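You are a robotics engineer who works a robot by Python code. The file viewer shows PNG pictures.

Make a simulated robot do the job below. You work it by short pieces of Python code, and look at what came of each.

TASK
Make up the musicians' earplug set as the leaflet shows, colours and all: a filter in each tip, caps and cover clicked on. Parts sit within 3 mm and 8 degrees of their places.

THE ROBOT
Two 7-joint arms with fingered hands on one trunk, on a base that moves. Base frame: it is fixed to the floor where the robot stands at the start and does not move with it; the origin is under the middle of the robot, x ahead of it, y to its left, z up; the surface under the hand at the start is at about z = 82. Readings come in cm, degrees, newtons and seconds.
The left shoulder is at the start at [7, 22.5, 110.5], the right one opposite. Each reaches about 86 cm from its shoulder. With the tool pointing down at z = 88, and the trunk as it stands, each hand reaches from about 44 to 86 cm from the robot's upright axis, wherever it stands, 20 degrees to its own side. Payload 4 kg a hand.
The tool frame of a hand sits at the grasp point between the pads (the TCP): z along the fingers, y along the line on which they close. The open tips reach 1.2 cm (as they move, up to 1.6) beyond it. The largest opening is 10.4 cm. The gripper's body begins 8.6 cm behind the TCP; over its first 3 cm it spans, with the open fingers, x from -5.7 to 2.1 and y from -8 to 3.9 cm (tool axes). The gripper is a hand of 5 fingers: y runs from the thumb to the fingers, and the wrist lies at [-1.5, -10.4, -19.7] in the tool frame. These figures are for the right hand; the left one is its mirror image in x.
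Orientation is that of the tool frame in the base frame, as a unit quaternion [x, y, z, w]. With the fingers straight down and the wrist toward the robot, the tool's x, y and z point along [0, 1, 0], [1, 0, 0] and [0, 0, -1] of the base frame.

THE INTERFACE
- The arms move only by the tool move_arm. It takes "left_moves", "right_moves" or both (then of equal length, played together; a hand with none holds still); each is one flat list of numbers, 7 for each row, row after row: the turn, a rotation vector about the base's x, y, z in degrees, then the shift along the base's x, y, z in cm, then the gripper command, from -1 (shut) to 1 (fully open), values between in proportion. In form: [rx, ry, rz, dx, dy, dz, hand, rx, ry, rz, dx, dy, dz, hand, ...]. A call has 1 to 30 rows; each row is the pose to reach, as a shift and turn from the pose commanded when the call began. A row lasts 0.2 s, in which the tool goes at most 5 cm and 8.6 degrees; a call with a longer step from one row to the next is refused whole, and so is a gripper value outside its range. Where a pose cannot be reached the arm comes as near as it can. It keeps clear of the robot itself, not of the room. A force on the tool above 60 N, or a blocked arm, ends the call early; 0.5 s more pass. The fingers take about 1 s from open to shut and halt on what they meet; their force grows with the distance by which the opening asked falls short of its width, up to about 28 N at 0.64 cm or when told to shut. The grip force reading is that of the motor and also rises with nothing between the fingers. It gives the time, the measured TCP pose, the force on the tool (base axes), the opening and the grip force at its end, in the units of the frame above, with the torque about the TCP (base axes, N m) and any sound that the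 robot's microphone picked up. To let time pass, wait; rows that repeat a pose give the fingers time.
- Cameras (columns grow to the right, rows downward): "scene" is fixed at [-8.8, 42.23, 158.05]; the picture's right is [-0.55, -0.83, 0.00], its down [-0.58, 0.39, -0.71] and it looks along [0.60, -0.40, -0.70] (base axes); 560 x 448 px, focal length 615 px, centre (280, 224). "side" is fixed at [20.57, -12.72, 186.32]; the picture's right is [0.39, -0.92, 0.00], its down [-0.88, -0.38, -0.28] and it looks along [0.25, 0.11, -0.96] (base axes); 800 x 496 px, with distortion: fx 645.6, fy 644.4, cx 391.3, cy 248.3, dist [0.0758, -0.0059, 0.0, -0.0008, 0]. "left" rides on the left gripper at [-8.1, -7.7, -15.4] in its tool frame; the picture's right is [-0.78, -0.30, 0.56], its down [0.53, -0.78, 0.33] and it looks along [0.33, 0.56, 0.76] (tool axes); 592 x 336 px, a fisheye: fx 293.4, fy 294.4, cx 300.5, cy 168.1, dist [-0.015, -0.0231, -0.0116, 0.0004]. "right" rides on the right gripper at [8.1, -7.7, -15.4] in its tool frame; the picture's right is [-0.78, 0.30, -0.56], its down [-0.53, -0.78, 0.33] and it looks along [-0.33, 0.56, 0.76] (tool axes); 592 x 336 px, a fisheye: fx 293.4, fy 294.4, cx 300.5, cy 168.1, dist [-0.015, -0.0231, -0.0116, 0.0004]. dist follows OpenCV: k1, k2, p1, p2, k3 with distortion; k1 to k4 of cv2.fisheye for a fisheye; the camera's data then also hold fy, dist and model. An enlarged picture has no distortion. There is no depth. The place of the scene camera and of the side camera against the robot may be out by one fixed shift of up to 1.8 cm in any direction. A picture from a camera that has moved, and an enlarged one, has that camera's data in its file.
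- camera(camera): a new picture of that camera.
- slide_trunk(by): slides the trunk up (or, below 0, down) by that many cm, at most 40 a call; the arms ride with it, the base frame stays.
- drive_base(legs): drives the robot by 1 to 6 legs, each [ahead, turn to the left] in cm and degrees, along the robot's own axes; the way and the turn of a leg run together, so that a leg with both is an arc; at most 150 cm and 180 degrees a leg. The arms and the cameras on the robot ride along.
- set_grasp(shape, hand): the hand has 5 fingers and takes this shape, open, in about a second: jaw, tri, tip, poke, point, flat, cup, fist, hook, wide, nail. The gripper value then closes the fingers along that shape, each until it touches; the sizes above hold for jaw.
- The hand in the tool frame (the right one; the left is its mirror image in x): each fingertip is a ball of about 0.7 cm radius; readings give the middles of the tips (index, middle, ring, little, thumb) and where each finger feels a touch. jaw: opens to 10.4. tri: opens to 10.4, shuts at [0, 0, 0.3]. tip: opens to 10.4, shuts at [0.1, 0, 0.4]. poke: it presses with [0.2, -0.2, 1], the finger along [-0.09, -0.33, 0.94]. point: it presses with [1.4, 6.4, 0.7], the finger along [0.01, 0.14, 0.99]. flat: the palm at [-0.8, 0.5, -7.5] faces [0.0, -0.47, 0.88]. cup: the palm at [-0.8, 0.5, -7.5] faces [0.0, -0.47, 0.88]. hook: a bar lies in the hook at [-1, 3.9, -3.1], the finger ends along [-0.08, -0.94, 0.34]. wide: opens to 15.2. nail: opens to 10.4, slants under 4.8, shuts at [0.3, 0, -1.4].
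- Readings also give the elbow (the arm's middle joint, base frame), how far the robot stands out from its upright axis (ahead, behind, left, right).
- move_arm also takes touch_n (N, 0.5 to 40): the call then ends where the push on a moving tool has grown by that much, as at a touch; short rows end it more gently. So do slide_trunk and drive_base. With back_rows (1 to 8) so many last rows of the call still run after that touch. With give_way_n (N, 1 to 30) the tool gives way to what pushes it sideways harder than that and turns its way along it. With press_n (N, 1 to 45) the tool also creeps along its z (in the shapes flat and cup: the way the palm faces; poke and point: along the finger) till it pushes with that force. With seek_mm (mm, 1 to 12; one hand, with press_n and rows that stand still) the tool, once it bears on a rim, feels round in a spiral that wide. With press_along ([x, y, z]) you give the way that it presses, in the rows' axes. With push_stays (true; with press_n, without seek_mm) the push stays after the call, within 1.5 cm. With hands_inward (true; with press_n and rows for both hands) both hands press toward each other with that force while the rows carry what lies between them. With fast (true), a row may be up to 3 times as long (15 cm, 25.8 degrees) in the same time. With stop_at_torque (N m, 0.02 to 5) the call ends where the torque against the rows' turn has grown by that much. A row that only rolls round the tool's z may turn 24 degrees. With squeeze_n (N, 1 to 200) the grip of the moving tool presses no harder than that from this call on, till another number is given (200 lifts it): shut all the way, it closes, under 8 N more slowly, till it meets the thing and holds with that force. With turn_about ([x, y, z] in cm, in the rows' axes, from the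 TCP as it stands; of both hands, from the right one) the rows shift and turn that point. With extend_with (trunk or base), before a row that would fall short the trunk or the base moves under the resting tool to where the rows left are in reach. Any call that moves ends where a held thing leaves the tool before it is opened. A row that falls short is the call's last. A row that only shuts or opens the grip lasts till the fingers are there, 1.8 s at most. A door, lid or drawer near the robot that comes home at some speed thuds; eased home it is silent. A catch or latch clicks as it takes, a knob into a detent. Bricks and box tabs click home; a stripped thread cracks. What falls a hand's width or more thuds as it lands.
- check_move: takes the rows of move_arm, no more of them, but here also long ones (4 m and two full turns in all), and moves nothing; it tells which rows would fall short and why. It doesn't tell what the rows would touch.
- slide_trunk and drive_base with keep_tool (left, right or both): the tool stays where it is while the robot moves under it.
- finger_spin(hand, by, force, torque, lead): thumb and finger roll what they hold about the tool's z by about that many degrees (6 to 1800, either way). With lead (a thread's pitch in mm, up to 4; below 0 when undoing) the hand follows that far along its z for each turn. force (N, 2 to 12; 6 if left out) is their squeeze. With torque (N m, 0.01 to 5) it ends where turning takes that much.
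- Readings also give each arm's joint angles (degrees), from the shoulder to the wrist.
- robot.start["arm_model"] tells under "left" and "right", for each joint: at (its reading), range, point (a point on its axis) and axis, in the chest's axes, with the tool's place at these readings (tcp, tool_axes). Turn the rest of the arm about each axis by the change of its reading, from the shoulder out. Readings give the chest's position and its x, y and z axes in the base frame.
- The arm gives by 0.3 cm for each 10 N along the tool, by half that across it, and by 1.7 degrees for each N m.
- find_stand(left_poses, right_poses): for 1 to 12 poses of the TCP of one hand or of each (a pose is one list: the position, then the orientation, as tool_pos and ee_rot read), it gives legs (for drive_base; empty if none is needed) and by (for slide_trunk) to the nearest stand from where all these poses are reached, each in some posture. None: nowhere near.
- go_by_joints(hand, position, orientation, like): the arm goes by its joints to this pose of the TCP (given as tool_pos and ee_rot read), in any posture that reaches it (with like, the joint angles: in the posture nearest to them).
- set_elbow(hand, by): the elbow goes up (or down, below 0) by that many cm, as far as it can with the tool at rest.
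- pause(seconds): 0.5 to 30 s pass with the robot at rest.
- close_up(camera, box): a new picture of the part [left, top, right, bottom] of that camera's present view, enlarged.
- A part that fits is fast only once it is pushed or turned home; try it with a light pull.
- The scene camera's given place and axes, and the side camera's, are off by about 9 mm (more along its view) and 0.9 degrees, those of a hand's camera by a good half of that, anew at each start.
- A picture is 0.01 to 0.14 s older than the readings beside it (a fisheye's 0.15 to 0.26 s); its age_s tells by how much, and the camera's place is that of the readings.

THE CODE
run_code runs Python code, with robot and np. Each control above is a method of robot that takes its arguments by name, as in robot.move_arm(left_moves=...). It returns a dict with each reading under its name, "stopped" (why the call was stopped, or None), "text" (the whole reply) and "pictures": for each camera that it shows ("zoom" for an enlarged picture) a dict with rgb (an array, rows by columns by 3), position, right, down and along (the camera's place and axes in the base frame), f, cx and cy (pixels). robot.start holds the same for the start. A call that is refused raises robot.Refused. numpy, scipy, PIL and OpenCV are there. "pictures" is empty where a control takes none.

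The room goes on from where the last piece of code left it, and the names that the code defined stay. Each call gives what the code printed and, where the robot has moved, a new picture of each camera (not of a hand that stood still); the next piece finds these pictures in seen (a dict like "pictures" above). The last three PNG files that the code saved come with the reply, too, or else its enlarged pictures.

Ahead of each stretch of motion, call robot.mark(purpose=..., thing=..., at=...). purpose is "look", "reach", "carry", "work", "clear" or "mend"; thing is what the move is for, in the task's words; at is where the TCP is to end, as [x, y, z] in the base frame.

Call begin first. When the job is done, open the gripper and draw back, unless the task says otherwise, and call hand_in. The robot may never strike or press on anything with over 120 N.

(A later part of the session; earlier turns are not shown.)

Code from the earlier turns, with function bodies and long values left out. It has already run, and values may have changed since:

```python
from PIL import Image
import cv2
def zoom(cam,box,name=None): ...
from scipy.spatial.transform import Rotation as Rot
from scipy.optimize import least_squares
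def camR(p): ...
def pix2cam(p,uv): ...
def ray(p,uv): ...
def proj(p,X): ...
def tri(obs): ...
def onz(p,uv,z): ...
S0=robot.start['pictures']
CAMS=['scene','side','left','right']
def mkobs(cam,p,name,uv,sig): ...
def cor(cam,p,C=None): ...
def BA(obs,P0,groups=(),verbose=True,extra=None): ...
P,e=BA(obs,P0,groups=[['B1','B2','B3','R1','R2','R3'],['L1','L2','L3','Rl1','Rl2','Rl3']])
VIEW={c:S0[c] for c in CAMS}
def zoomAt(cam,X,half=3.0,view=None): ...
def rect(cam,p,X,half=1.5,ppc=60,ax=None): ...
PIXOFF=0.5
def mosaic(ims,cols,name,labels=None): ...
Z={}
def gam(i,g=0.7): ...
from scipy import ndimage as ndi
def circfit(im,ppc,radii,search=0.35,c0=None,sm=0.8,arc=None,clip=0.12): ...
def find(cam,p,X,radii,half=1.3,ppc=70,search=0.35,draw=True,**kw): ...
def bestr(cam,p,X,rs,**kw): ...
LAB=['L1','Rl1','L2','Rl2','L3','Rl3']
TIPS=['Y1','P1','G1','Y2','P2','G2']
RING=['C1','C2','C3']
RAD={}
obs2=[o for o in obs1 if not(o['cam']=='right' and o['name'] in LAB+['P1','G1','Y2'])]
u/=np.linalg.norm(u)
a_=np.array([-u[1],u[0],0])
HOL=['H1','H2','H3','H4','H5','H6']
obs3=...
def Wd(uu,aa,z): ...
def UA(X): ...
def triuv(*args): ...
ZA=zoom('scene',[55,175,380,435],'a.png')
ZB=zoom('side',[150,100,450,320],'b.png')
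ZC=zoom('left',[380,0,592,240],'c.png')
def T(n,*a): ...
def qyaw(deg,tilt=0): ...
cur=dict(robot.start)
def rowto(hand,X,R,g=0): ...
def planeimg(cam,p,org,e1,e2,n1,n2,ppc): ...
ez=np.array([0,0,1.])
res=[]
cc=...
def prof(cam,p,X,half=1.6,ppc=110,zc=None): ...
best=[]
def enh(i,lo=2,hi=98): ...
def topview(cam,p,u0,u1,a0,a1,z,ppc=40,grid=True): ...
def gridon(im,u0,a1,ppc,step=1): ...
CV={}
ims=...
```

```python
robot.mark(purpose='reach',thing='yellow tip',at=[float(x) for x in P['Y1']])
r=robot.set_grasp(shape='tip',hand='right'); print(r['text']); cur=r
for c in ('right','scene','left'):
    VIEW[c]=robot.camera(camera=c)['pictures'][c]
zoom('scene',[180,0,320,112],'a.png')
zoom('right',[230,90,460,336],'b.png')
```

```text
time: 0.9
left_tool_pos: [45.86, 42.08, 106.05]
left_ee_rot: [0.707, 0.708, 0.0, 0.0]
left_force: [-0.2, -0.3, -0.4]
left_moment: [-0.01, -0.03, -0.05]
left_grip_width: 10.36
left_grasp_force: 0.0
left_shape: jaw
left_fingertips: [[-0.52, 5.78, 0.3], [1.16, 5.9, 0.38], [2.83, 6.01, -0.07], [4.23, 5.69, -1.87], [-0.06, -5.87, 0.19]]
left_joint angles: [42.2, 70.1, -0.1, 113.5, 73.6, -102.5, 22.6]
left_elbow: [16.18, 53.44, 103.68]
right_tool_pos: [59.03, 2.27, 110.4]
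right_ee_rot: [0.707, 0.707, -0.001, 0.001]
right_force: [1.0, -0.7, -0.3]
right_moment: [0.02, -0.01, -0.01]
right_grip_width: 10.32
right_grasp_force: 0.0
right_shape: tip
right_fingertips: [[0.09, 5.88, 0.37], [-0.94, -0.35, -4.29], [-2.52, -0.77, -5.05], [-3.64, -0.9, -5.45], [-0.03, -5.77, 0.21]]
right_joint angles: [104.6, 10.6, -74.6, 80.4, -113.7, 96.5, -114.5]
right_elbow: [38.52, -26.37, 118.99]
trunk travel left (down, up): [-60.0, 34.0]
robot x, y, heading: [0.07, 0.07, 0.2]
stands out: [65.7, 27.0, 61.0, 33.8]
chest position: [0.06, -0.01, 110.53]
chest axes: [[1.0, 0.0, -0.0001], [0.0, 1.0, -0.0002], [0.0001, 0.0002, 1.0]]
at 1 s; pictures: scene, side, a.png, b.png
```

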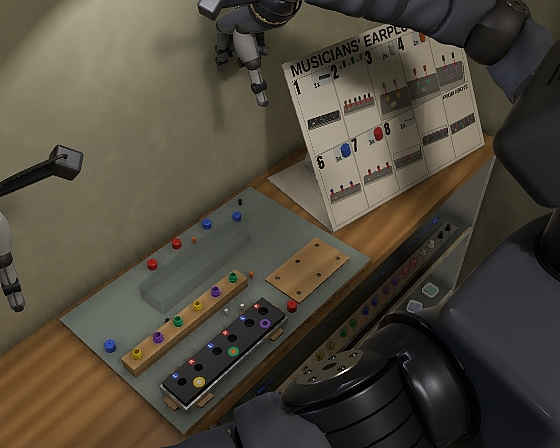

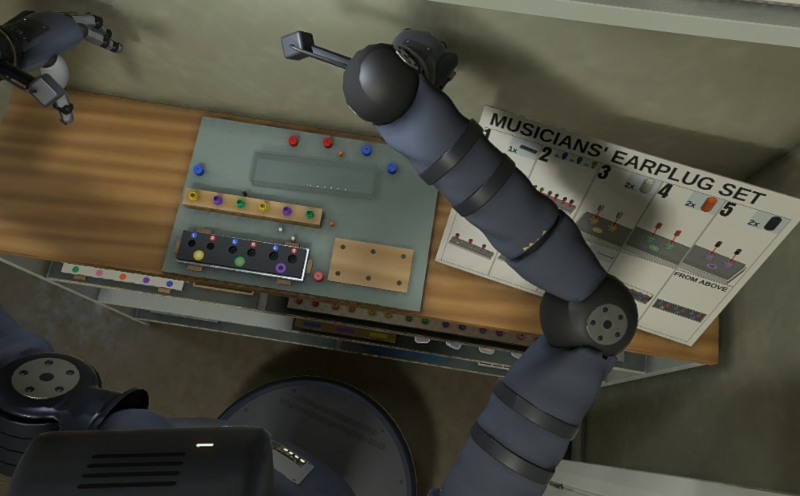

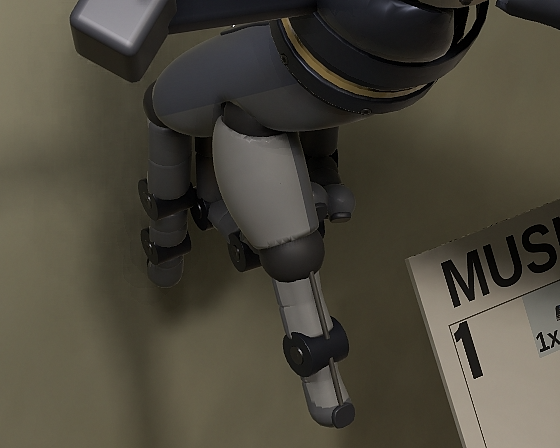

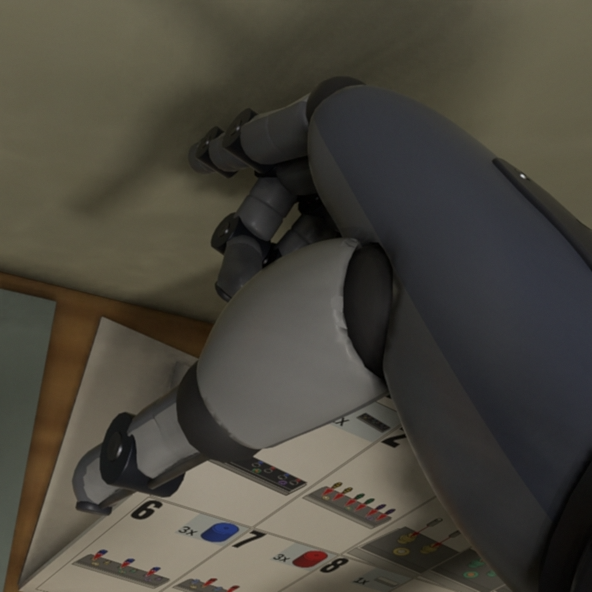

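```python
AZ=np.degrees(np.arctan2(a_[1],a_[0]))
R0m=Rot.from_matrix(np.array([[0,1,0],[1,0,0],[0,0,-1.]]).T)
def ori(psi,roll=0,pitch=0):
    # psi: heading from the row's normal; roll: lean toward the index side; pitch: lean toward the wrist
    return Rot.from_euler('z',AZ+psi,degrees=True)*R0m*Rot.from_euler('y',-roll,degrees=True)*Rot.from_euler('x',-pitch,degrees=True)
print(ori(0,0,10).apply([0,0,-1])@a_, ori(90,20).apply([0,0,-1])@a_)
def chk(seq,hand='right'):
    rows=[]
    for X,R in seq: rows+=rowto(hand,X,R,-0.5)
    r=robot.check_move(**{hand+'_moves':rows}); return r['text'].split('\n')[0]
for psi in (30,45,60,75,90,120):
    for k in ['H1','H6','Y1','B1','R3','K1']:
        t=chk([(Wd(20,10,95),ori(psi/2)),(P[k]+[0,0,0.5],ori(psi))])
        print(psi,k,t[:230])
```

```text
-0.17364817766693033 -0.3420201433256687
30 H1 every row is in reach
30 H6 every row is in reach
30 Y1 every row is in reach
30 B1 right hand would fall short: row 2 (row 2: the arm would meet the robot's body; short by 2.3 cm and 1.0 degrees; no clear posture reaches the last pose from here; it does with the tool turned by [11.0, 11.0, 0.0] degrees about the
30 R3 every row is in reach
30 K1 every row is in reach
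45 H1 every row is in reach
45 H6 every row is in reach
45 Y1 every row is in reach
45 B1 right hand would fall short: row 2 (row 2: the arm would meet the robot's body; short by 1.1 cm and 1.0 degrees; no clear posture reaches the last pose from here; it does with the tool turned by [8.0, 13.0, 0.0] degrees about the 
45 R3 every row is in reach
45 K1 every row is in reach
60 H1 every row is in reach
60 H6 every row is in reach
60 Y1 every row is in reach
60 B1 right hand would fall short: row 2 (row 2: the arm would meet the robot's body; short by 0.8 cm and 1.0 degrees; no clear posture reaches the last pose from here; it does with the base 10.0 cm ahead and 0.0 to the left; it does wi
60 R3 every row is in reach
60 K1 every row is in reach
75 H1 every row is in reach
75 H6 every row is in reach
75 Y1 right hand would fall short: row 2 (row 2: joint 7 at its end (1 is at the shoulder); short by 4.5 cm and 7.0 degrees; another posture of the arm reaches the last pose; with extend_with the robot looks for a place from which the r
75 B1 right hand would fall short: row 2 (row 2: joint 7 at its end (1 is at the shoulder); short by 8.7 cm and 14.0 degrees; no clear posture reaches the last pose from here; it does with the base 10.0 cm ahead and 0.0 to the left; it 
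75 R3 right hand would fall short: row 2 (row 2: joint 7 at its end (1 is at the shoulder); short by 0.5 cm and 1.0 degrees; another posture of the arm reaches the last pose; with extend_with the robot looks for a place from which the r
75 K1 right hand would fall short: row 2 (row 2: joint 7 at its end (1 is at the shoulder); short by 5.2 cm and 12.0 degrees; another posture of the arm reaches the last pose; with extend_with the robot looks for a place from which the 
90 H1 right hand would fall short: row 2 (row 2: joint 7 at its end (1 is at the shoulder); short by 8.1 cm and 16.0 degrees; another posture of the arm reaches the last pose; with extend_with the robot looks for a place from which the 
90 H6 right hand would fall short: row 2 (row 2: joint 7 at its end (1 is at the shoulder); short by 7.9 cm and 25.0 degrees; another posture of the arm reaches the last pose; with extend_with the robot looks for a place from which the 
90 Y1 right hand would fall short: row 2 (row 2: joint 7 at its end (1 is at the shoulder); short by 13.1 cm and 26.0 degrees; another posture of the arm reaches the last pose; with extend_with the robot looks for a place from which the
90 B1 right hand would fall short: row 2 (row 2: joint 7 at its end (1 is at the shoulder); short by 15.7 cm and 29.0 degrees; no clear posture reaches the last pose from here; it does with the tool turned by [13.0, -8.0, 0.0] degrees a
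90 R3 right hand would fall short: row 2 (row 2: joint 7 at its end (1 is at the shoulder); short by 8.7 cm and 26.0 degrees; another posture of the arm reaches the last pose; with extend_with the robot looks for a place from which the 
90 K1 right hand would fall short: row 2 (row 2: joint 7 at its end (1 is at the shoulder); short by 11.0 cm and 29.0 degrees; another posture of the arm reaches the last pose; with extend_with the robot looks for a place from which the
120 H1 right hand would fall short: row 1, 2 (row 1: joint 7 at its end (1 is at the shoulder); short by 0.7 cm and 3.0 degrees; another posture of the arm reaches the last pose; with extend_with the robot looks for a place from which th
120 H6 right hand would fall short: row 1, 2 (row 1: joint 7 at its end (1 is at the shoulder); short by 0.7 cm and 3.0 degrees; another posture of the arm reaches the last pose; with extend_with the robot looks for a place from which th
120 Y1 right hand would fall short: row 1, 2 (row 1: joint 7 at its end (1 is at the shoulder); short by 0.7 cm and 3.0 degrees; no clear posture reaches the last pose from here; it does with the tool turned by [15.0, 0.0, 0.0] degrees a
120 B1 right hand would fall short: row 1, 2 (row 1: joint 7 at its end (1 is at the shoulder); short by 0.7 cm and 3.0 degrees; no clear posture reaches the last pose from here; it does with the tool turned by [21.0, -21.0, 0.0] degrees
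120 R3 right hand would fall short: row 1, 2 (row 1: joint 7 at its end (1 is at the shoulder); short by 0.7 cm and 3.0 degrees; another posture of the arm reaches the last pose; with extend_with the robot looks for a place from which th
120 K1 right hand would fall short: row 1, 2 (row 1: joint 7 at its end (1 is at the shoulder); short by 0.7 cm and 3.0 degrees; another posture of the arm reaches the last pose; with extend_with the robot looks for a place from which th
at 1 s; pictures: scene, side
```

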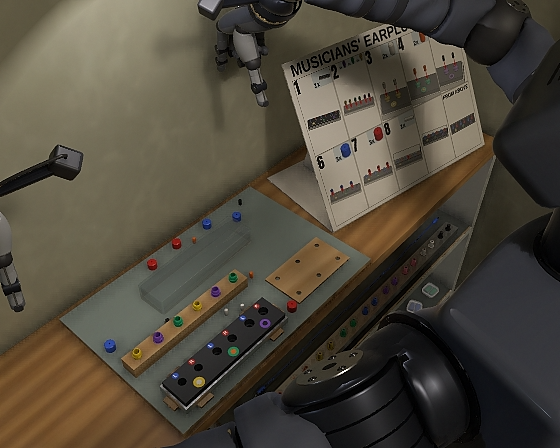

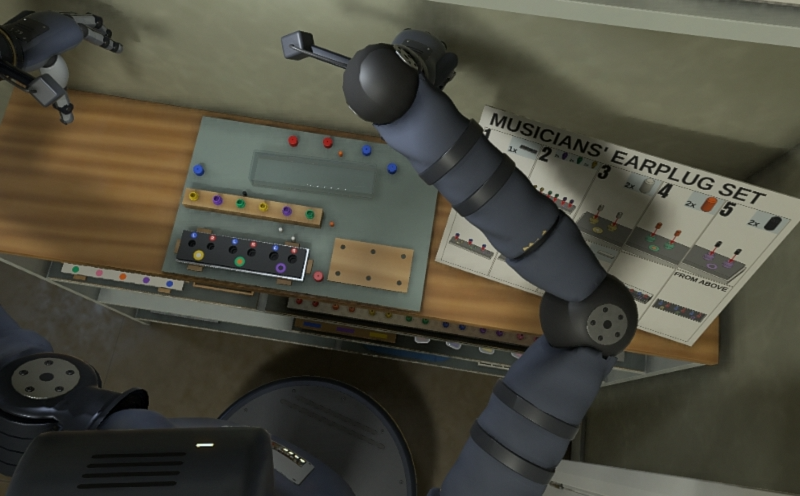

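```python
AM=robot.start['arm_model']
def fk(hand,q,chest=None,pts=False):
    m=AM[hand]; R=np.eye(3); t=np.zeros(3); out=[]
    for i in range(7):
        ax=np.array(m['axis'][i]);ax=ax/np.linalg.norm(ax);p=np.array(m['point'][i])
        out.append(R@p+t)
        Ri=Rot.from_rotvec(ax*np.radians(q[i]-m['at'][i])).as_matrix()
        t=t+R@(p-Ri@p);R=R@Ri
    c=np.array([0.07,-0.01,110.53]) if chest is None else chest
    X=R@np.array(m['tcp'])+t+c; Rt=R@np.array(m['tool_axes']).T
    return (X,Rt,np.array(out)+c) if pts else (X,Rt)
def ik(hand,X,R,q0,dz=0,elbz=None,dx=0):
    m=AM[hand];rg=np.array(m['range']);c=np.array([0.07+dx,-0.01,110.53+dz]);Rm=R.as_matrix()
    def f(q):
        x,Rt,pts=fk(hand,q,c,True)
        r=[x-X,np.degrees(Rot.from_matrix(Rt@Rm.T).as_rotvec())*0.3]
        r.append([0.3*(pts[3,2]-elbz)] if elbz is not None else 0.002*(q-q0))
        return np.concatenate(r)
    s=least_squares(f,np.clip(q0,rg[:,0]+1,rg[:,1]-1),bounds=(rg[:,0],rg[:,1]),max_nfev=60)
    x,Rt,pts=fk(hand,s.x,c,True)
    return s.x,np.linalg.norm(s.fun[:6]),pts
qA=np.array(cur['right_joint angles']);qB=qA.copy();qB[4]+=180;qB[5]*=-1;qB[6]+=180
for dz in (0,12):
 for k,psi,roll in [('H1',45,0),('H1',75,0),('H1',60,20),('H6',60,20),('K1',75,0),('K1',90,0),('W1',90,0),('O2',90,10),('R2',60,20),('B2',60,20),('K2',20,0),('B1',45,0)]:
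  for nm,q0 in (('A',qA),('B',qB)):
    s=''
    for ez_ in (100,110,120):
        q,e,pts=ik('right',P[k]+[0,0,0.3],ori(psi,roll),q0,dz,ez_+dz)
        s+=' | %s e%.1f elb%s'%(np.round(q).astype(int),e,np.round(pts[3]).astype(int))
    print(dz,k,psi,roll,nm,s)
```

```text
-118] e0.0 elb[ 39 -23 120]
0 H6 60 20 B  | [ 71  11 -87 121  39 -78  29] e0.0 elb[ 38 -27 100] | [  90    9 -102  121   43  -65   44] e0.0 elb[ 40 -26 110] | [ 108    3 -116  121   44  -50   62] e0.0 elb[ 39 -23 120]
0 K1 75 0 A  | [  79   -4  -90   83 -110   51 -172] e3.0 elb[ 39 -18 104] | [  92   -6 -104   82  -96   38 -172] e2.5 elb[ 40 -17 111] | [ 105  -11 -119   83  -80   23 -172] e2.5 elb[ 38 -15 118]
0 K1 75 0 B  | [ 70  -8 -76  73  75 -63 -14] e0.0 elb[ 38 -16 100] | [  90   -8 -101   73  101  -43  -13] e0.0 elb[ 40 -16 110] | [ 110  -17 -129   73  153  -24  -39] e0.0 elb[ 37 -11 120]
0 K1 90 0 A  | [  86   -3  -99   88 -109   41 -172] e6.2 elb[ 40 -19 108] | [  97   -6 -111   87  -99   29 -172] e5.7 elb[ 40 -17 114] | [ 108  -11 -123   88  -89   15 -172] e5.6 elb[ 38 -15 119]
0 K1 90 0 B  | [ 70 -11 -73  65  84 -69 -36] e0.0 elb[ 37 -14 100] | [  90  -10 -102   65  119  -48  -41] e0.0 elb[ 39 -15 110] | [ 107  -18 -128   66  164  -36  -62] e0.2 elb[ 37 -11 118]
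0 W1 90 0 A  | [  85    9  -97  104 -110   46 -172] e5.2 elb[ 40 -26 107] | [  97    7 -109  103 -102   32 -172] e4.6 elb[ 40 -25 114] | [ 110    1 -123  103  -92   16 -172] e4.2 elb[ 38 -21 121]
0 W1 90 0 B  | [ 71   6 -78  89  87 -66 -27] e0.0 elb[ 38 -24 100] | [  90    6 -101   89  108  -46  -31] e0.0 elb[ 40 -24 110] | [ 109   -2 -124   89  147  -28  -53] e0.0 elb[ 39 -20 120]
0 O2 90 10 A  | [  98    9 -120   88 -117   15 -172] e7.4 elb[ 40 -26 114] | [ 106  -11 -147   55 -164  -45 -101] e1.3 elb[ 38 -15 118] | [ 110  -10 -147   61 -164  -39 -101] e0.5 elb[ 38 -16 120]
0 O2 90 10 B  | [ 70   1 -65  60  85 -70 -58] e0.0 elb[ 38 -21 100] | [  90    3 -103   60  124  -50  -64] e0.0 elb[ 40 -22 110] | [ 104   -4 -131   61  164  -39  -82] e0.4 elb[ 39 -19 117]
0 R2 60 20 A  | [  79    4  -89   79 -128   51 -172] e1.6 elb[ 39 -23 104] | [  91    2 -104   76 -112   40 -172] e0.4 elb[ 40 -22 111] | [ 109   -8 -132   75  -85   18 -171] e0.0 elb[ 38 -16 120]
0 R2 60 20 B  | [ 70   1 -75  75  53 -59  -9] e0.0 elb[ 38 -21 100] | [  90    2 -102   75   71  -41    4] e0.0 elb[ 40 -22 110] | [ 109   -8 -132   75   95  -18    9] e0.0 elb[ 38 -16 120]
0 B2 60 20 A  | [  80   14  -91   87 -127   48 -172] e2.0 elb[ 39 -29 105] | [  93   12 -107   84 -113   37 -172] e0.9 elb[ 40 -27 111] | [ 109    3 -131   82  -91   18 -172] e0.2 elb[ 39 -23 120]
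0 B2 60 20 B  | [ 70  11 -74  81  57 -58 -13] e0.0 elb[ 38 -27 100] | [  90   12 -102   81   72  -40   -2] e0.0 elb[ 40 -28 110] | [ 109    3 -131   81   92  -18    5] e0.0 elb[ 39 -22 120]
0 K2 20 0 A  | [  69   19  -71   84 -127   66 -153] e0.0 elb[ 37 -32 100] | [  90   21 -101   84 -112   48 -141] e0.0 elb[ 39 -32 110] | [ 109   12 -131   84  -94   27 -133] e0.0 elb[ 38 -28 120]
0 K2 20 0 B  | [ 69  19 -71  84  53 -66  27] e0.0 elb[ 37 -32 100] | [  90   21 -101   84   68  -48   39] e0.0 elb[ 39 -32 110] | [ 109   12 -131   84   86  -26   47] e0.0 elb[ 38 -28 120]
0 B1 45 0 A  | [  70  -23  -78   62 -131   63 -156] e0.5 elb[ 35  -8 101] | [  89  -23 -101   61 -106   47 -146] e0.4 elb[ 37  -8 109] | [ 100  -23 -114   67  -95   34 -139] e1.5 elb[ 36  -8 115]
0 B1 45 0 B  | [ 70 -23 -78  62  49 -63  24] e0.5 elb[ 35  -8 101] | [  89  -23 -101   61   74  -47   34] e0.4 elb[ 37  -8 109] | [ 100  -23 -114   67   85  -34   41] e1.5 elb[ 36  -8 115]
12 H1 45 0 A  | [  71  -15 -106   87 -140   56 -120] e0.0 elb[ 37 -12 112] | [  91  -23 -122   87 -132   41 -100] e0.1 elb[ 37  -8 122] | [  96  -23 -126   90 -134   35  -93] e1.3 elb[ 37  -8 124]
12 H1 45 0 B  | [  71  -15 -106   87   40  -56   60] e0.0 elb[ 37 -12 112] | [  91  -23 -122   87   48  -41   80] e0.1 elb[ 37  -8 122] | [  96  -23 -126   90   46  -35   87] e1.3 elb[ 37  -8 124]
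12 H1 75 0 A  | [  71  -12 -103   81 -113   42 -169] e0.0 elb[ 37 -14 112] | [  91  -21 -124   81  -99   21 -158] e0.0 elb[ 37  -9 122] | [  98  -23 -130   84 -100   12 -148] e1.0 elb[ 37  -8 125]
12 H1 75 0 B  | [  71  -12 -103   81   67  -42   11] e0.0 elb[ 37 -14 112] | [  91  -21 -124   81   82  -21   22] e0.0 elb[ 37  -9 122] | [  98  -23 -130   84   80  -12   32] e1.0 elb[ 37  -8 125]
12 H1 60 20 A  | [  71  -19 -109   88 -149   62 -134] e0.0 elb[ 36 -10 112] | [  85  -23 -119   90 -143   52 -119] e0.7 elb[ 37  -8 119] | [  92  -23 -123   93 -143   45 -112] e2.0 elb[ 37  -8 122]
12 H1 60 20 B  | [  71  -19 -109   88   31  -62   46] e0.0 elb[ 36 -10 112] | [  85  -23 -119   90   37  -52   61] e0.7 elb[ 37  -8 119] | [  92  -23 -123   93   37  -45   68] e2.0 elb[ 37  -8 122]
12 H6 60 20 A  | [  72   10 -109  113 -156   61 -137] e0.0 elb[ 38 -26 112] | [  91    0 -126  113 -156   51 -112] e0.0 elb[ 40 -21 122] | [ 110  -19 -142  113 -164   41  -76] e0.1 elb[ 36 -11 132]
12 H6 60 20 B  | [  72   10 -109  113   24  -61   43] e0.0 elb[ 38 -26 112] | [  91    0 -126  113   24  -51   68] e0.0 elb[ 40 -21 122] | [ 111  -20 -143  113   15  -41  106] e0.0 elb[ 36 -10 132]
12 K1 75 0 A  | [  78   -8 -110   74 -107   31 -172] e2.6 elb[ 39 -16 115] | [  91  -15 -128   73  -89   16 -172] e2.3 elb[ 39 -12 122] | [ 101  -23 -141   75  -74    3 -172] e2.6 elb[ 37  -8 127]
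12 K1 75 0 B  | [  72   -9 -100   64   88  -41  -20] e0.0 elb[ 38 -15 112] | [  91  -19 -132   64  141  -20  -39] e0.0 elb[ 38 -11 122] | [  98  -23 -140   68  164  -14  -51] e0.9 elb[ 37  -8 125]
12 K1 90 0 A  | [  85  -10 -122   77 -107   18 -172] e5.3 elb[ 39 -15 119] | [  95  -17 -135   77  -94    6 -172] e4.9 elb[ 38 -11 124] | [  98  -23 -145   64 -164  -24  -93] e1.8 elb[ 37  -9 125]
12 K1 90 0 B  | [ 71 -13 -98  54 104 -48 -48] e0.0 elb[ 37 -13 112] | [  90  -22 -135   55  164  -32  -71] e0.1 elb[ 37  -9 121] | [  95  -22 -137   61  164  -26  -67] e1.3 elb[ 37  -9 124]
12 W1 90 0 A  | [  85    3 -120   93 -113   22 -172] e4.1 elb[ 40 -22 119] | [  97   -6 -134   92 -100    6 -172] e3.3 elb[ 40 -18 125] | [ 105  -17 -147   81 -154  -19 -105] e0.4 elb[ 38 -12 129]
12 W1 90 0 B  | [  72    4 -100   80   95  -44  -36] e0.0 elb[ 38 -23 112] | [  91   -4 -126   80  135  -24  -53] e0.0 elb[ 40 -19 122] | [ 100  -11 -138   82  164  -17  -71] e0.8 elb[ 39 -15 127]
12 O2 90 10 A  | [  89  -11 -147   45 -164  -40 -111] e1.8 elb[ 39 -15 120] | [  93  -10 -147   53 -164  -33 -111] e1.2 elb[ 39 -16 122] | [  96  -10 -147   58 -164  -28 -111] e1.6 elb[ 39 -16 124]
12 O2 90 10 B  | [ 72  -1 -92  48 109 -50 -72] e0.0 elb[ 38 -20 112] | [  88   -7 -133   50  164  -36  -91] e0.3 elb[ 40 -17 120] | [  92   -7 -136   56  164  -30  -87] e1.5 elb[ 40 -17 122]
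12 R2 60 20 A  | [  75    0 -104   67 -126   34 -172] e0.6 elb[ 39 -20 113] | [  91  -10 -133   65 -109   16 -158] e0.0 elb[ 39 -15 122] | [  99  -17 -147   67 -118    7 -133] e0.7 elb[ 38 -12 126]
12 R2 60 20 B  | [ 72   0 -98  65  56 -37  -1] e0.0 elb[ 38 -20 112] | [  91  -10 -133   65   71  -16   22] e0.0 elb[ 39 -15 122] | [  99  -17 -147   67   62   -7   47] e0.7 elb[ 38 -12 126]
12 B2 60 20 A  | [  76    9 -105   75 -127   32 -172] e0.9 elb[ 39 -26 114] | [  91    1 -130   72 -113   16 -162] e0.0 elb[ 40 -22 122] | [ 100   -8 -147   73 -139    5 -118] e0.5 elb[ 39 -17 127]
12 B2 60 20 B  | [ 72  10 -97  72  58 -36  -6] e0.0 elb[ 38 -26 112] | [  91    1 -130   72   67  -16   18] e0.0 elb[ 40 -22 122] | [ 100   -8 -147   73   41   -5   62] e0.5 elb[ 39 -17 127]
12 K2 20 0 A  | [  71   18  -93   75 -127   44 -144] e0.0 elb[ 37 -31 112] | [  91   11 -128   75 -115   25 -124] e0.0 elb[ 40 -27 122] | [ 101    1 -147   76 -117   13 -103] e0.4 elb[ 40 -22 127]
12 K2 20 0 B  | [ 71  18 -93  75  54 -44  36] e0.0 elb[ 37 -31 112] | [  91   11 -128   75   65  -25   56] e0.0 elb[ 40 -27 122] | [ 101    1 -147   76   63  -13   77] e0.4 elb[ 40 -22 127]
12 B1 45 0 A  | [  68  -23  -99   54 -125   42 -150] e0.9 elb[ 34  -8 111] | [  79  -23 -114   58 -115   32 -138] e1.9 elb[ 36  -8 116] | [  85  -23 -122   62 -113   26 -130] e2.9 elb[ 37  -8 119]
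12 B1 45 0 B  | [ 68 -23 -99  53  55 -42  30] e0.9 elb[ 34  -8 111] | [  79  -23 -114   58   65  -32   42] e1.9 elb[ 36  -8 116] | [  85  -23 -122   62   67  -26   50] e2.9 elb[ 37  -8 119]
at 1 s; pictures: none, as the robot has not moved
```

```python
HP=np.array([[0,5.9,0.4],[0,-5.8,0.2],[0.6,4,-9],[-5,3,-9],[-4,3,-4],[8.1,-7.7,-15.4],[-1.5,-10.4,-19.7]])
def sweep(q0,q1,n=11):
    for s in np.linspace(0,1,n):
        X,Rt,pts=fk('right',q0+(q1-q0)*s,pts=True); W=X+HP@Rt.T; U=np.array([UA(w) for w in W])
        print('%.1f'%s,'tcp',UA(X),'z',Rt[:,2],'max a %.1f max u %.1f min z %.1f'%(U[:,1].max(),U[:,0].max(),U[:,2].min()),'elb',pts[3])
Xs=Wd(15,7,101)
q0,e0,p0=ik('right',Xs,ori(35),qA,0,119);print(q0,e0)
Xe=P['Y2']+[0,0,9]
q1,e1,p1=ik('right',Xe,ori(50),qB,0,113);print(q1,e1)
sweep(q0,q1)
print('direct');sweep(qA,q1)
```

```text
[ 104.71    8.71  -86.89  101.65 -101.91   66.39 -130.53] 2.8904213874610106e-13
[ 94.05   1.89 -86.32  94.02  75.56 -61.21  32.25] 5.986288929658459e-14
0.0 tcp [ 15.   7. 101.] z [-0.  0. -1.] max a 12.3 max u 22.2 min z 100.6 elb [ 38.86 -25.56 119.  ]
0.1 tcp [  8.19   1.08 102.57] z [-0.45  0.28 -0.85] max a 8.6 max u 21.9 min z 101.3 elb [ 39.05 -25.16 118.42]
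0.2 tcp [  2.89  -2.61 107.64] z [-0.73  0.53 -0.44] max a 5.8 max u 21.6 min z 105.0 elb [ 39.22 -24.77 117.83]
0.3 tcp [ -0.34  -2.66 114.11] z [-0.71  0.7   0.06] max a 5.7 max u 21.2 min z 107.9 elb [ 39.37 -24.38 117.24]
0.4 tcp [ -1.4    0.93 119.44] z [-0.39  0.79  0.47] max a 9.6 max u 20.9 min z 111.3 elb [ 39.51 -23.99 116.64]
0.5 tcp [ -0.65   6.78 121.59] z [0.11 0.79 0.6 ] max a 10.8 max u 20.6 min z 113.0 elb [ 39.63 -23.59 116.04]
0.6 tcp [  1.28  12.71 119.71] z [0.58 0.71 0.41] max a 15.0 max u 20.2 min z 110.2 elb [ 39.74 -23.2  115.44]
0.7 tcp [  3.7   16.59 114.37] z [ 0.83  0.55 -0.02] max a 18.7 max u 19.9 min z 107.0 elb [ 39.83 -22.81 114.83]
0.8 tcp [  6.08  17.03 107.23] z [ 0.78  0.36 -0.51] max a 17.5 max u 19.6 min z 105.9 elb [ 39.9  -22.41 114.22]
0.9 tcp [  8.16  13.79 100.31] z [ 0.46  0.17 -0.87] max a 16.1 max u 19.2 min z 98.8 elb [ 39.96 -22.02 113.61]
1.0 tcp [ 9.94  7.66 95.34] z [-0. -0. -1.] max a 13.4 max u 18.9 min z 94.9 elb [ 40.01 -21.63 113.  ]
direct
0.0 tcp [ 30.5   18.07 110.49] z [ 0.  0. -1.] max a 23.8 max u 36.1 min z 110.1 elb [ 38.65 -26.71 119.32]
0.1 tcp [ 19.77  14.8  109.25] z [-0.26  0.39 -0.88] max a 20.4 max u 28.6 min z 107.5 elb [ 38.87 -26.2  118.71]
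0.2 tcp [ 10.87  10.35 111.84] z [-0.5   0.68 -0.53] max a 16.8 max u 26.9 min z 108.4 elb [ 39.08 -25.69 118.09]
0.3 tcp [  5.04   7.33 117.18] z [-0.56  0.83 -0.04] max a 14.0 max u 25.8 min z 112.2 elb [ 39.26 -25.18 117.47]
0.4 tcp [  2.39   7.47 122.85] z [-0.34  0.85  0.4 ] max a 15.7 max u 24.7 min z 115.5 elb [ 39.43 -24.67 116.85]
0.5 tcp [  2.14  10.76 126.09] z [0.09 0.8  0.6 ] max a 15.5 max u 23.6 min z 117.6 elb [ 39.58 -24.16 116.21]
0.6 tcp [  3.2   15.49 125.08] z [0.54 0.7  0.47] max a 18.0 max u 22.6 min z 114.1 elb [ 39.7  -23.65 115.58]
0.7 tcp [  4.66  19.12 119.61] z [0.81 0.58 0.05] max a 21.4 max u 21.6 min z 110.2 elb [ 39.81 -23.14 114.94]
0.8 tcp [  6.16  19.42 111.17] z [ 0.78  0.43 -0.46] max a 19.9 max u 20.6 min z 108.9 elb [ 39.9  -22.64 114.29]
0.9 tcp [  7.8   15.42 102.24] z [ 0.46  0.23 -0.86] max a 17.7 max u 19.7 min z 100.2 elb [ 39.96 -22.13 113.65]
1.0 tcp [ 9.94  7.66 95.34] z [-0. -0. -1.] max a 13.4 max u 18.9 min z 94.9 elb [ 40.01 -21.63 113.  ]
at 1 s; pictures: none, as the robot has not moved
```

```python
from scipy.spatial.transform import Slerp
CMD={'X':np.array(cur['right_tool_pos'],float),'R':Rot.from_quat(cur['right_ee_rot']),'w':10.4}
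def g_of(w): return float(np.clip(2*w/10.4-1,-1,1))
def meas(): return np.array(cur['right_tool_pos'],float),Rot.from_quat(cur['right_ee_rot'])
def short(r):
    X,R=meas()
    extra=[l for l in r['text'].split('\n') if not l.startswith(('left_','time','right_tool','right_ee','right_force:','right_moment','right_grip','right_grasp','right_shape','right_fingertips','right_joint','right_elbow','trunk','robot x','stands','chest'))]
    print('t',r['time'],'uaz',UA(X),'err',X-CMD['X'],np.degrees((R*CMD['R'].inv()).as_rotvec()),'F',r['right_force'],'w',r['right_grip_width'],'gf',r['right_grasp_force'],'stop',r['stopped'],'|',' / '.join(extra))
def mkrows(poses):
    rows=[]
    for X,R,w in poses: rows+=[float(v) for v in np.degrees((R*CMD['R'].inv()).as_rotvec())]+[float(v) for v in X-CMD['X']]+[g_of(w)]
    return rows
def send(poses,quiet=False,**kw):
    global cur
    r=robot.move_arm(right_moves=mkrows(poses),**kw); cur=r
    if r['stopped'] or any(k in kw for k in ('press_n','give_way_n')):
        CMD['X'],CMD['R']=meas(); CMD['w']=poses[-1][2]
    else: CMD['X'],CMD['R'],CMD['w']=np.array(poses[-1][0],float),poses[-1][1],poses[-1][2]
    for c,p in r['pictures'].items(): VIEW[c]=p
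    if not quiet: short(r)
    return r
def path(wps,v=3.5,blend=1.5,vend=0.6,vstart=1.2,acc=1.0,dang=7.5):
    """wps: (X,R,w[,vmax]); rounded corners, eased speed; returns poses one per row"""
    pts=[(CMD['X'],CMD['R'],CMD['w'],v)]+[tuple(w)+((v,) if len(w)==3 else ()) for w in wps]
    Xs=np.array([p[0] for p in pts],float); n=len(pts)
    seg=np.array([max(np.linalg.norm(Xs[i+1]-Xs[i]),1e-3) for i in range(n-1)]); S=np.r_[0,np.cumsum(seg)]
    s=np.linspace(0,S[-1],1500); X=np.stack([np.interp(s,S,Xs[:,k]) for k in range(3)],1)
    for i in range(1,n-1):
        b=min(blend,0.49*seg[i-1],0.49*seg[i]); m=np.abs(s-S[i])<b; t=((s[m]-S[i]+b)/(2*b))[:,None]
        A=Xs[i]-(Xs[i]-Xs[i-1])/seg[i-1]*b; B=Xs[i]+(Xs[i+1]-Xs[i])/seg[i]*b
        X[m]=(1-t)**2*A+2*t*(1-t)*Xs[i]+t**2*B
    Rs=Slerp(S,Rot.concatenate([p[1] for p in pts]))(np.clip(s,0,S[-1])); w=np.interp(s,S,[p[2] for p in pts])
    ds=np.linalg.norm(np.diff(X,axis=0),axis=1); da=np.degrees((Rs[1:]*Rs[:-1].inv()).magnitude())
    vm=np.array([pts[min(np.searchsorted(S,x,side='right'),n-1)][3] for x in s[:-1]],float)
    vm=np.minimum(vm,np.where(da>1e-9,dang*ds/np.maximum(da,1e-9),99))
    vm[0]=min(vm[0],vstart); vm[-1]=min(vm[-1],vend)
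    for i in range(1,len(vm)): vm[i]=min(vm[i],np.sqrt(vm[i-1]**2+2*acc*ds[i]))
    for i in range(len(vm)-2,-1,-1): vm[i]=min(vm[i],np.sqrt(vm[i+1]**2+2*acc*ds[i]))
    T=np.r_[0,np.cumsum(ds/np.maximum(vm,1e-6))]; N=max(1,int(np.ceil(T[-1])))
    idx=[min(int(np.searchsorted(T,T[-1]*(k+1)/N-1e-9)),len(s)-1) for k in range(N)]; idx[-1]=len(s)-1
    return [(X[i],Rs[i],float(w[i])) for i in idx]
def go(wps,check=True,pk={},**kw):
    ps=path(wps,**pk)
    assert len(ps)<=30,len(ps)
    if check:
        t=robot.check_move(right_moves=mkrows(ps))['text']
        if not t.startswith('every row'): print('NOT MOVED:',t); return None
    return send(ps,**kw)
def snap(*cams):
    for c in cams or CAMS: VIEW[c]=robot.camera(camera=c)['pictures'][c]
robot.mark(purpose='reach',thing='yellow tip',at=[float(x) for x in P['Y2']])
r=go([(Wd(17,6,95),ori(42),2.2)])
print(cur['right_joint angles'],cur['right_elbow'],cur['right_fingertips'])
q0=np.array(cur['right_joint angles'])
Xe=P['Y2']+[0,0,5]
q1,e1,p1=ik('right',Xe,ori(60),qB,0,117);print(q1,e1)
sweep(q0,q1)
```

```text
t 3.4 uaz [17.17  6.06 95.03] err [ 0.11 -0.15  0.03] [ 0.08 -0.14  0.09] F [0.0, 0.4, -0.5] w 2.4 gf 0.1 stop None | right joints allow a turn about the tool's z of: [120.0, -20.0]
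[86.8, 12.9, -79.2, 107.1, -112.8, 71.1, -141.0] [39.88, -27.7, 109.26] [[0.24, 0.84, 0.11], [-0.86, -0.37, -4.93], [-2.5, -0.7, -5.69], [-3.6, -0.77, -6.34], [0.11, -0.93, -0.01]]
[ 102.      1.38 -102.01   91.81   89.93  -42.57   19.7 ] 7.910682596832127e-13
0.0 tcp [17.11  6.05 95.05] z [ 0. -0. -1.] max a 11.6 max u 25.2 min z 94.7 elb [ 39.63 -27.98 109.09]
0.1 tcp [11.   -0.5  96.49] z [-0.46  0.2  -0.86] max a 7.7 max u 24.4 min z 95.3 elb [ 39.76 -27.31 109.87]
0.2 tcp [  6.11  -4.92 101.1 ] z [-0.78  0.39 -0.49] max a 4.0 max u 23.6 min z 98.5 elb [ 39.85 -26.64 110.66]
0.3 tcp [  2.52  -5.66 107.03] z [-0.82  0.58 -0.02] max a 4.3 max u 23.0 min z 101.5 elb [ 39.92 -25.98 111.45]
0.4 tcp [  0.3   -2.58 111.99] z [-0.55  0.74  0.37] max a 8.8 max u 22.3 min z 104.4 elb [ 39.95 -25.31 112.25]
0.5 tcp [ -0.49   3.08 114.07] z [-0.09  0.85  0.52] max a 10.6 max u 21.7 min z 106.0 elb [ 39.95 -24.65 113.05]
0.6 tcp [  0.14   9.2  112.49] z [0.39 0.85 0.36] max a 12.2 max u 21.2 min z 105.2 elb [ 39.91 -23.99 113.84]
0.7 tcp [  1.99  13.62 107.76] z [ 0.69  0.72 -0.04] max a 16.8 max u 20.7 min z 101.9 elb [ 39.84 -23.33 114.64]
0.8 tcp [  4.64  14.9  101.44] z [ 0.71  0.49 -0.51] max a 16.7 max u 20.3 min z 100.7 elb [ 39.75 -22.67 115.43]
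0.9 tcp [ 7.49 12.68 95.42] z [ 0.44  0.22 -0.87] max a 14.6 max u 20.0 min z 94.2 elb [ 39.61 -22.02 116.22]
1.0 tcp [ 9.94  7.66 91.34] z [ 0. -0. -1.] max a 13.5 max u 19.7 min z 90.9 elb [ 39.45 -21.37 117.  ]
at 3 s; pictures: scene, right, side
```

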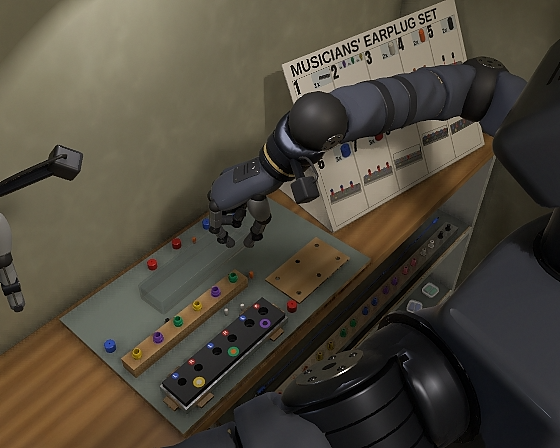

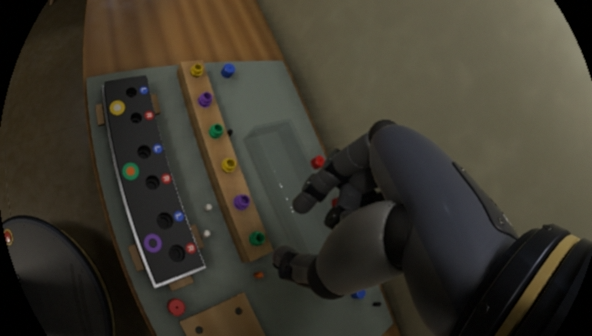

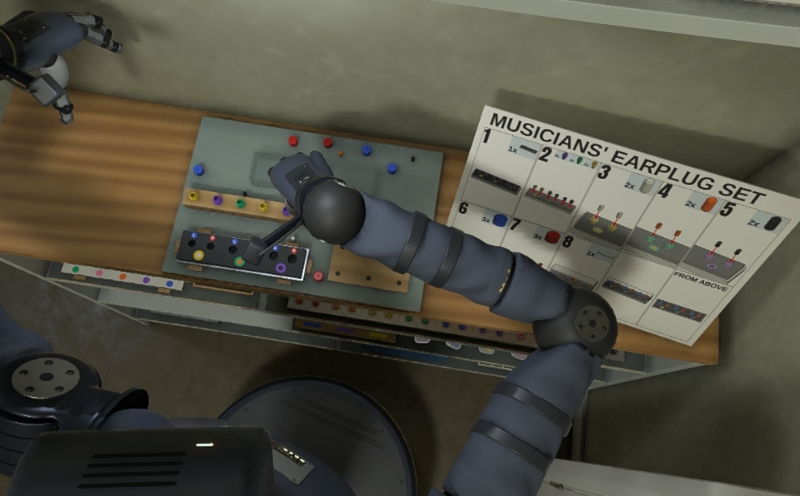

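```python
snap()
OBS=obs2+obs3
def collect(cam,names,sig=0.012,search=0.3,name='a.png',minscore=0.2,half=2.5):
    out=[];ims=[];lb=[]
    for k in names:
        q=cor(cam,VIEW[cam]);uv=proj(q,P[k])[0];H,W=VIEW[cam]['rgb'].shape[:2]
        if not(15<uv[0]<W-15 and 15<uv[1]<H-15) or (P[k]-q['position'])@q['along']<=0: continue
        p=zoomAt(cam,P[k],half)
        Xw,uv,s,v=find(cam,p,P[k],RAD[k],half=1.1,ppc=70,search=search)
        ims.append(cv2.resize(v,(120,120),interpolation=cv2.INTER_AREA));lb.append('%s %.2f'%(k,s))
        o=mkobs(cam,p,k,uv,(sig*(2 if k in TIPS else 1))/np.linalg.norm(Xw-p['position']));o['s']=s;o['off']=Xw-P[k]
        if s>minscore: out.append(o)
    if ims and name: mosaic(ims,10,name,lb)
    return out
new=collect('right',LAB+RING+HOL+TIPS+['B1','R3','D1','D4','R1','B3'],search=0.5)
for o in new: print(o['name'],o['off'],round(float(o['s']),2))
X,R=meas()
ZR=zoomAt('right',X,4); ZS=zoomAt('scene',X+[0,0,1.5],4.5)
def mark_pts(cam,p,pts,rad=None,col=(0,255,0)):
    im=gam(p['rgb'],0.6).copy();q=cor(cam,p)
    for Xp in pts:
        uv=proj(q,Xp)[0]-PIXOFF; cv2.drawMarker(im,(int(round(uv[0])),int(round(uv[1]))),col,cv2.MARKER_CROSS,8,1)
        if rad:
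            d=Xp-q['position'];d/=np.linalg.norm(d);e1=np.cross(d,[0.1,0.2,1]);e1/=np.linalg.norm(e1);e2=np.cross(d,e1)
            t=np.linspace(0,2*np.pi,40)[:,None]
            for x,y in proj(q,Xp+rad*(np.cos(t)*e1+np.sin(t)*e2))-PIXOFF: cv2.circle(im,(int(round(x)),int(round(y))),0,col,-1)
    return im
pts=[X+R.apply([0.1,1.85,0.35]),X+R.apply([0.1,-1.85,0.3])]
Image.fromarray(mark_pts('right',ZR,pts,0.7)).save('b.png');Image.fromarray(mark_pts('scene',ZS,pts,0.7)).save('c.png')
```

```text
L1 [ 0.24 -0.09  0.  ] 0.32
Rl1 [ 0.25 -0.07  0.  ] 0.32
L2 [ 0.26 -0.04  0.  ] 0.33
Rl2 [ 0.26 -0.02  0.  ] 0.32
L3 [0.27 0.   0.  ] 0.33
Rl3 [0.28 0.02 0.  ] 0.32
C1 [ 0.27 -0.09  0.  ] 0.33
C2 [ 0.28 -0.04  0.  ] 0.32
C3 [0.28 0.01 0.  ] 0.32
H1 [ 0.26 -0.12  0.  ] 0.32
H2 [ 0.27 -0.09  0.  ] 0.32
H3 [ 0.27 -0.06  0.  ] 0.32
H4 [ 0.27 -0.04  0.  ] 0.32
H5 [ 0.28 -0.01  0.  ] 0.31
H6 [0.28 0.02 0.  ] 0.31
Y1 [ 0.2  -0.11  0.  ] 0.25
P1 [ 0.2  -0.08  0.  ] 0.24
G1 [ 0.22 -0.04  0.  ] 0.26
Y2 [ 0.22 -0.01  0.  ] 0.26
P2 [0.23 0.01 0.  ] 0.24
B1 [ 0.17 -0.11  0.  ] 0.34
R3 [0.29 0.03 0.  ] 0.35
D1 [0.29 0.06 0.  ] 0.28
R1 [0.17 0.02 0.  ] 0.32
B3 [0.25 0.1  0.  ] 0.33
at 3 s; pictures: a.png, b.png, c.png
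```

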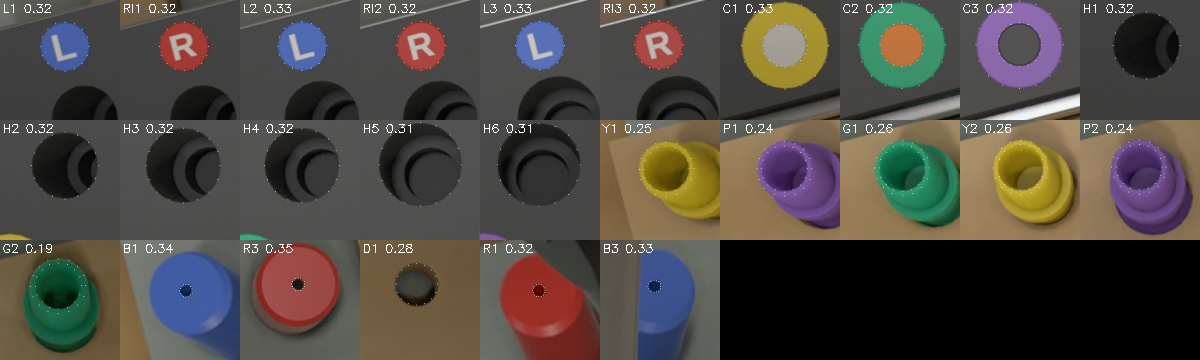

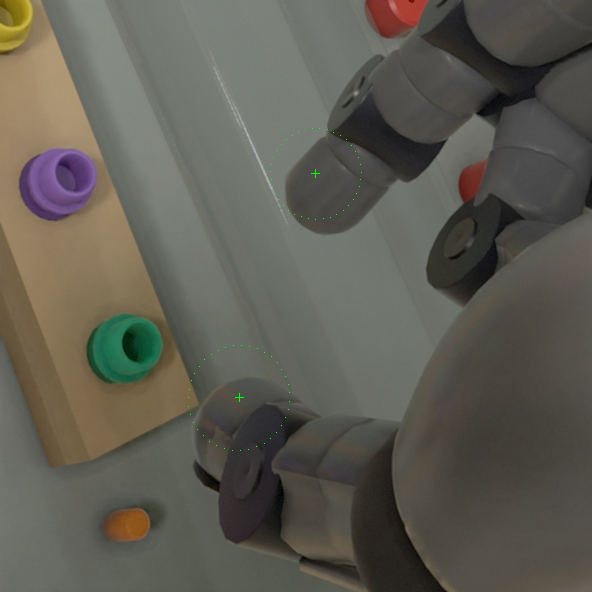

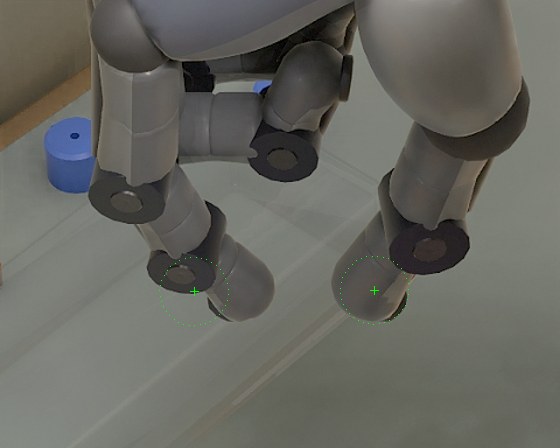

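```python
r=robot.camera(camera='right'); print(r['text']); print(r.keys()); print({a:b for a,b in r['pictures']['right'].items() if a!='rgb'})
print({a:b for a,b in ZR.items() if a!='rgb'})
print({a:b for a,b in cur['pictures']['right'].items() if a!='rgb'} if 'right' in cur['pictures'] else None)
snap()
ZR=zoomAt('right',X,4); ZS=zoomAt('scene',X+[0,0,1.5],4.5); 
Image.fromarray(mark_pts('right',ZR,pts,0.7)).save('b.png');Image.fromarray(mark_pts('scene',ZS,pts,0.7)).save('c.png')
```

```text
taken
dict_keys(['stopped', 'text', 'taken', 'pictures'])
{'position': array([ 33.22,  10.18, 110.54]), 'right': array([ 0.81, -0.18,  0.56]), 'down': array([ 0.02, -0.94, -0.33]), 'along': array([ 0.59,  0.28, -0.76]), 'f': 293.4, 'cx': 300.5, 'cy': 168.1, 'fy': 294.4, 'dist': array([-0.01, -0.02, -0.01,  0.  ]), 'model': 'fisheye', 'age_s': 0.231}
{'position': array([ 33.22,  10.18, 110.54]), 'right': array([ 0.81, -0.18,  0.56]), 'down': array([ 0.02, -0.94, -0.33]), 'along': array([ 0.59,  0.28, -0.76]), 'f': 1286.4, 'cx': 320.3, 'cy': 30.3, 'age_s': 0.231}
None
at 3 s; pictures: b.png, c.png
```

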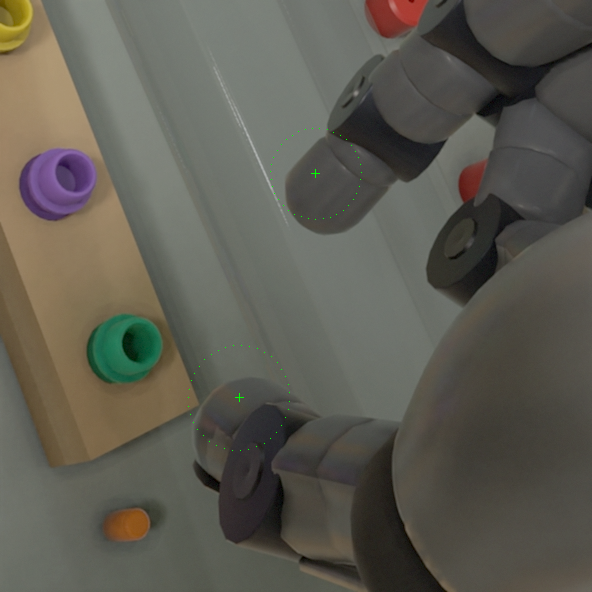

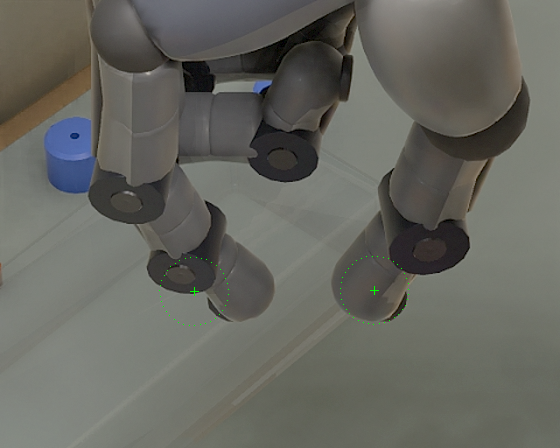

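```python
cur=robot.pause(seconds=0.5); short(cur); print(cur['right_fingertips'])
snap(); X,R=meas()
new=collect('right',LAB+RING+HOL+TIPS+['B1','R3','D1','D4','R1','B3'],search=0.5,name=None)
for o in new[::4]: print(o['name'],o['off'],round(float(o['s']),2))
ft=np.array(cur['right_fingertips'])
pts=[X+R.apply(ft[0]),X+R.apply(ft[4])]
ZR=zoomAt('right',X,4); ZS=zoomAt('scene',X+[0,0,1.5],4.5); 
Image.fromarray(mark_pts('right',ZR,pts,0.7)).save('b.png');Image.fromarray(mark_pts('scene',ZS,pts,0.7)).save('c.png')
```

```text
t 3.9 uaz [17.18  6.07 95.04] err [ 0.12 -0.16  0.04] [ 0.11 -0.03  0.09] F [0.3, -0.9, -0.1] w 2.2 gf 0.0 stop None | right_mean force: [0.21, -0.01, 0.07]
[[-0.03, 1.78, 0.36], [-0.92, -0.45, -4.65], [-2.41, -0.67, -5.51], [-3.69, -0.81, -6.1], [0.03, -1.83, 0.27]]
L1 [ 0.42 -0.1   0.  ] 0.32
L3 [ 0.4  -0.05  0.  ] 0.33
C3 [ 0.4  -0.04  0.  ] 0.31
H4 [ 0.41 -0.08  0.  ] 0.31
P1 [ 0.39 -0.13  0.  ] 0.23
B1 [ 0.38 -0.18  0.  ] 0.34
B3 [ 0.39 -0.08  0.  ] 0.33
at 4 s; pictures: scene, side, b.png, c.png
```

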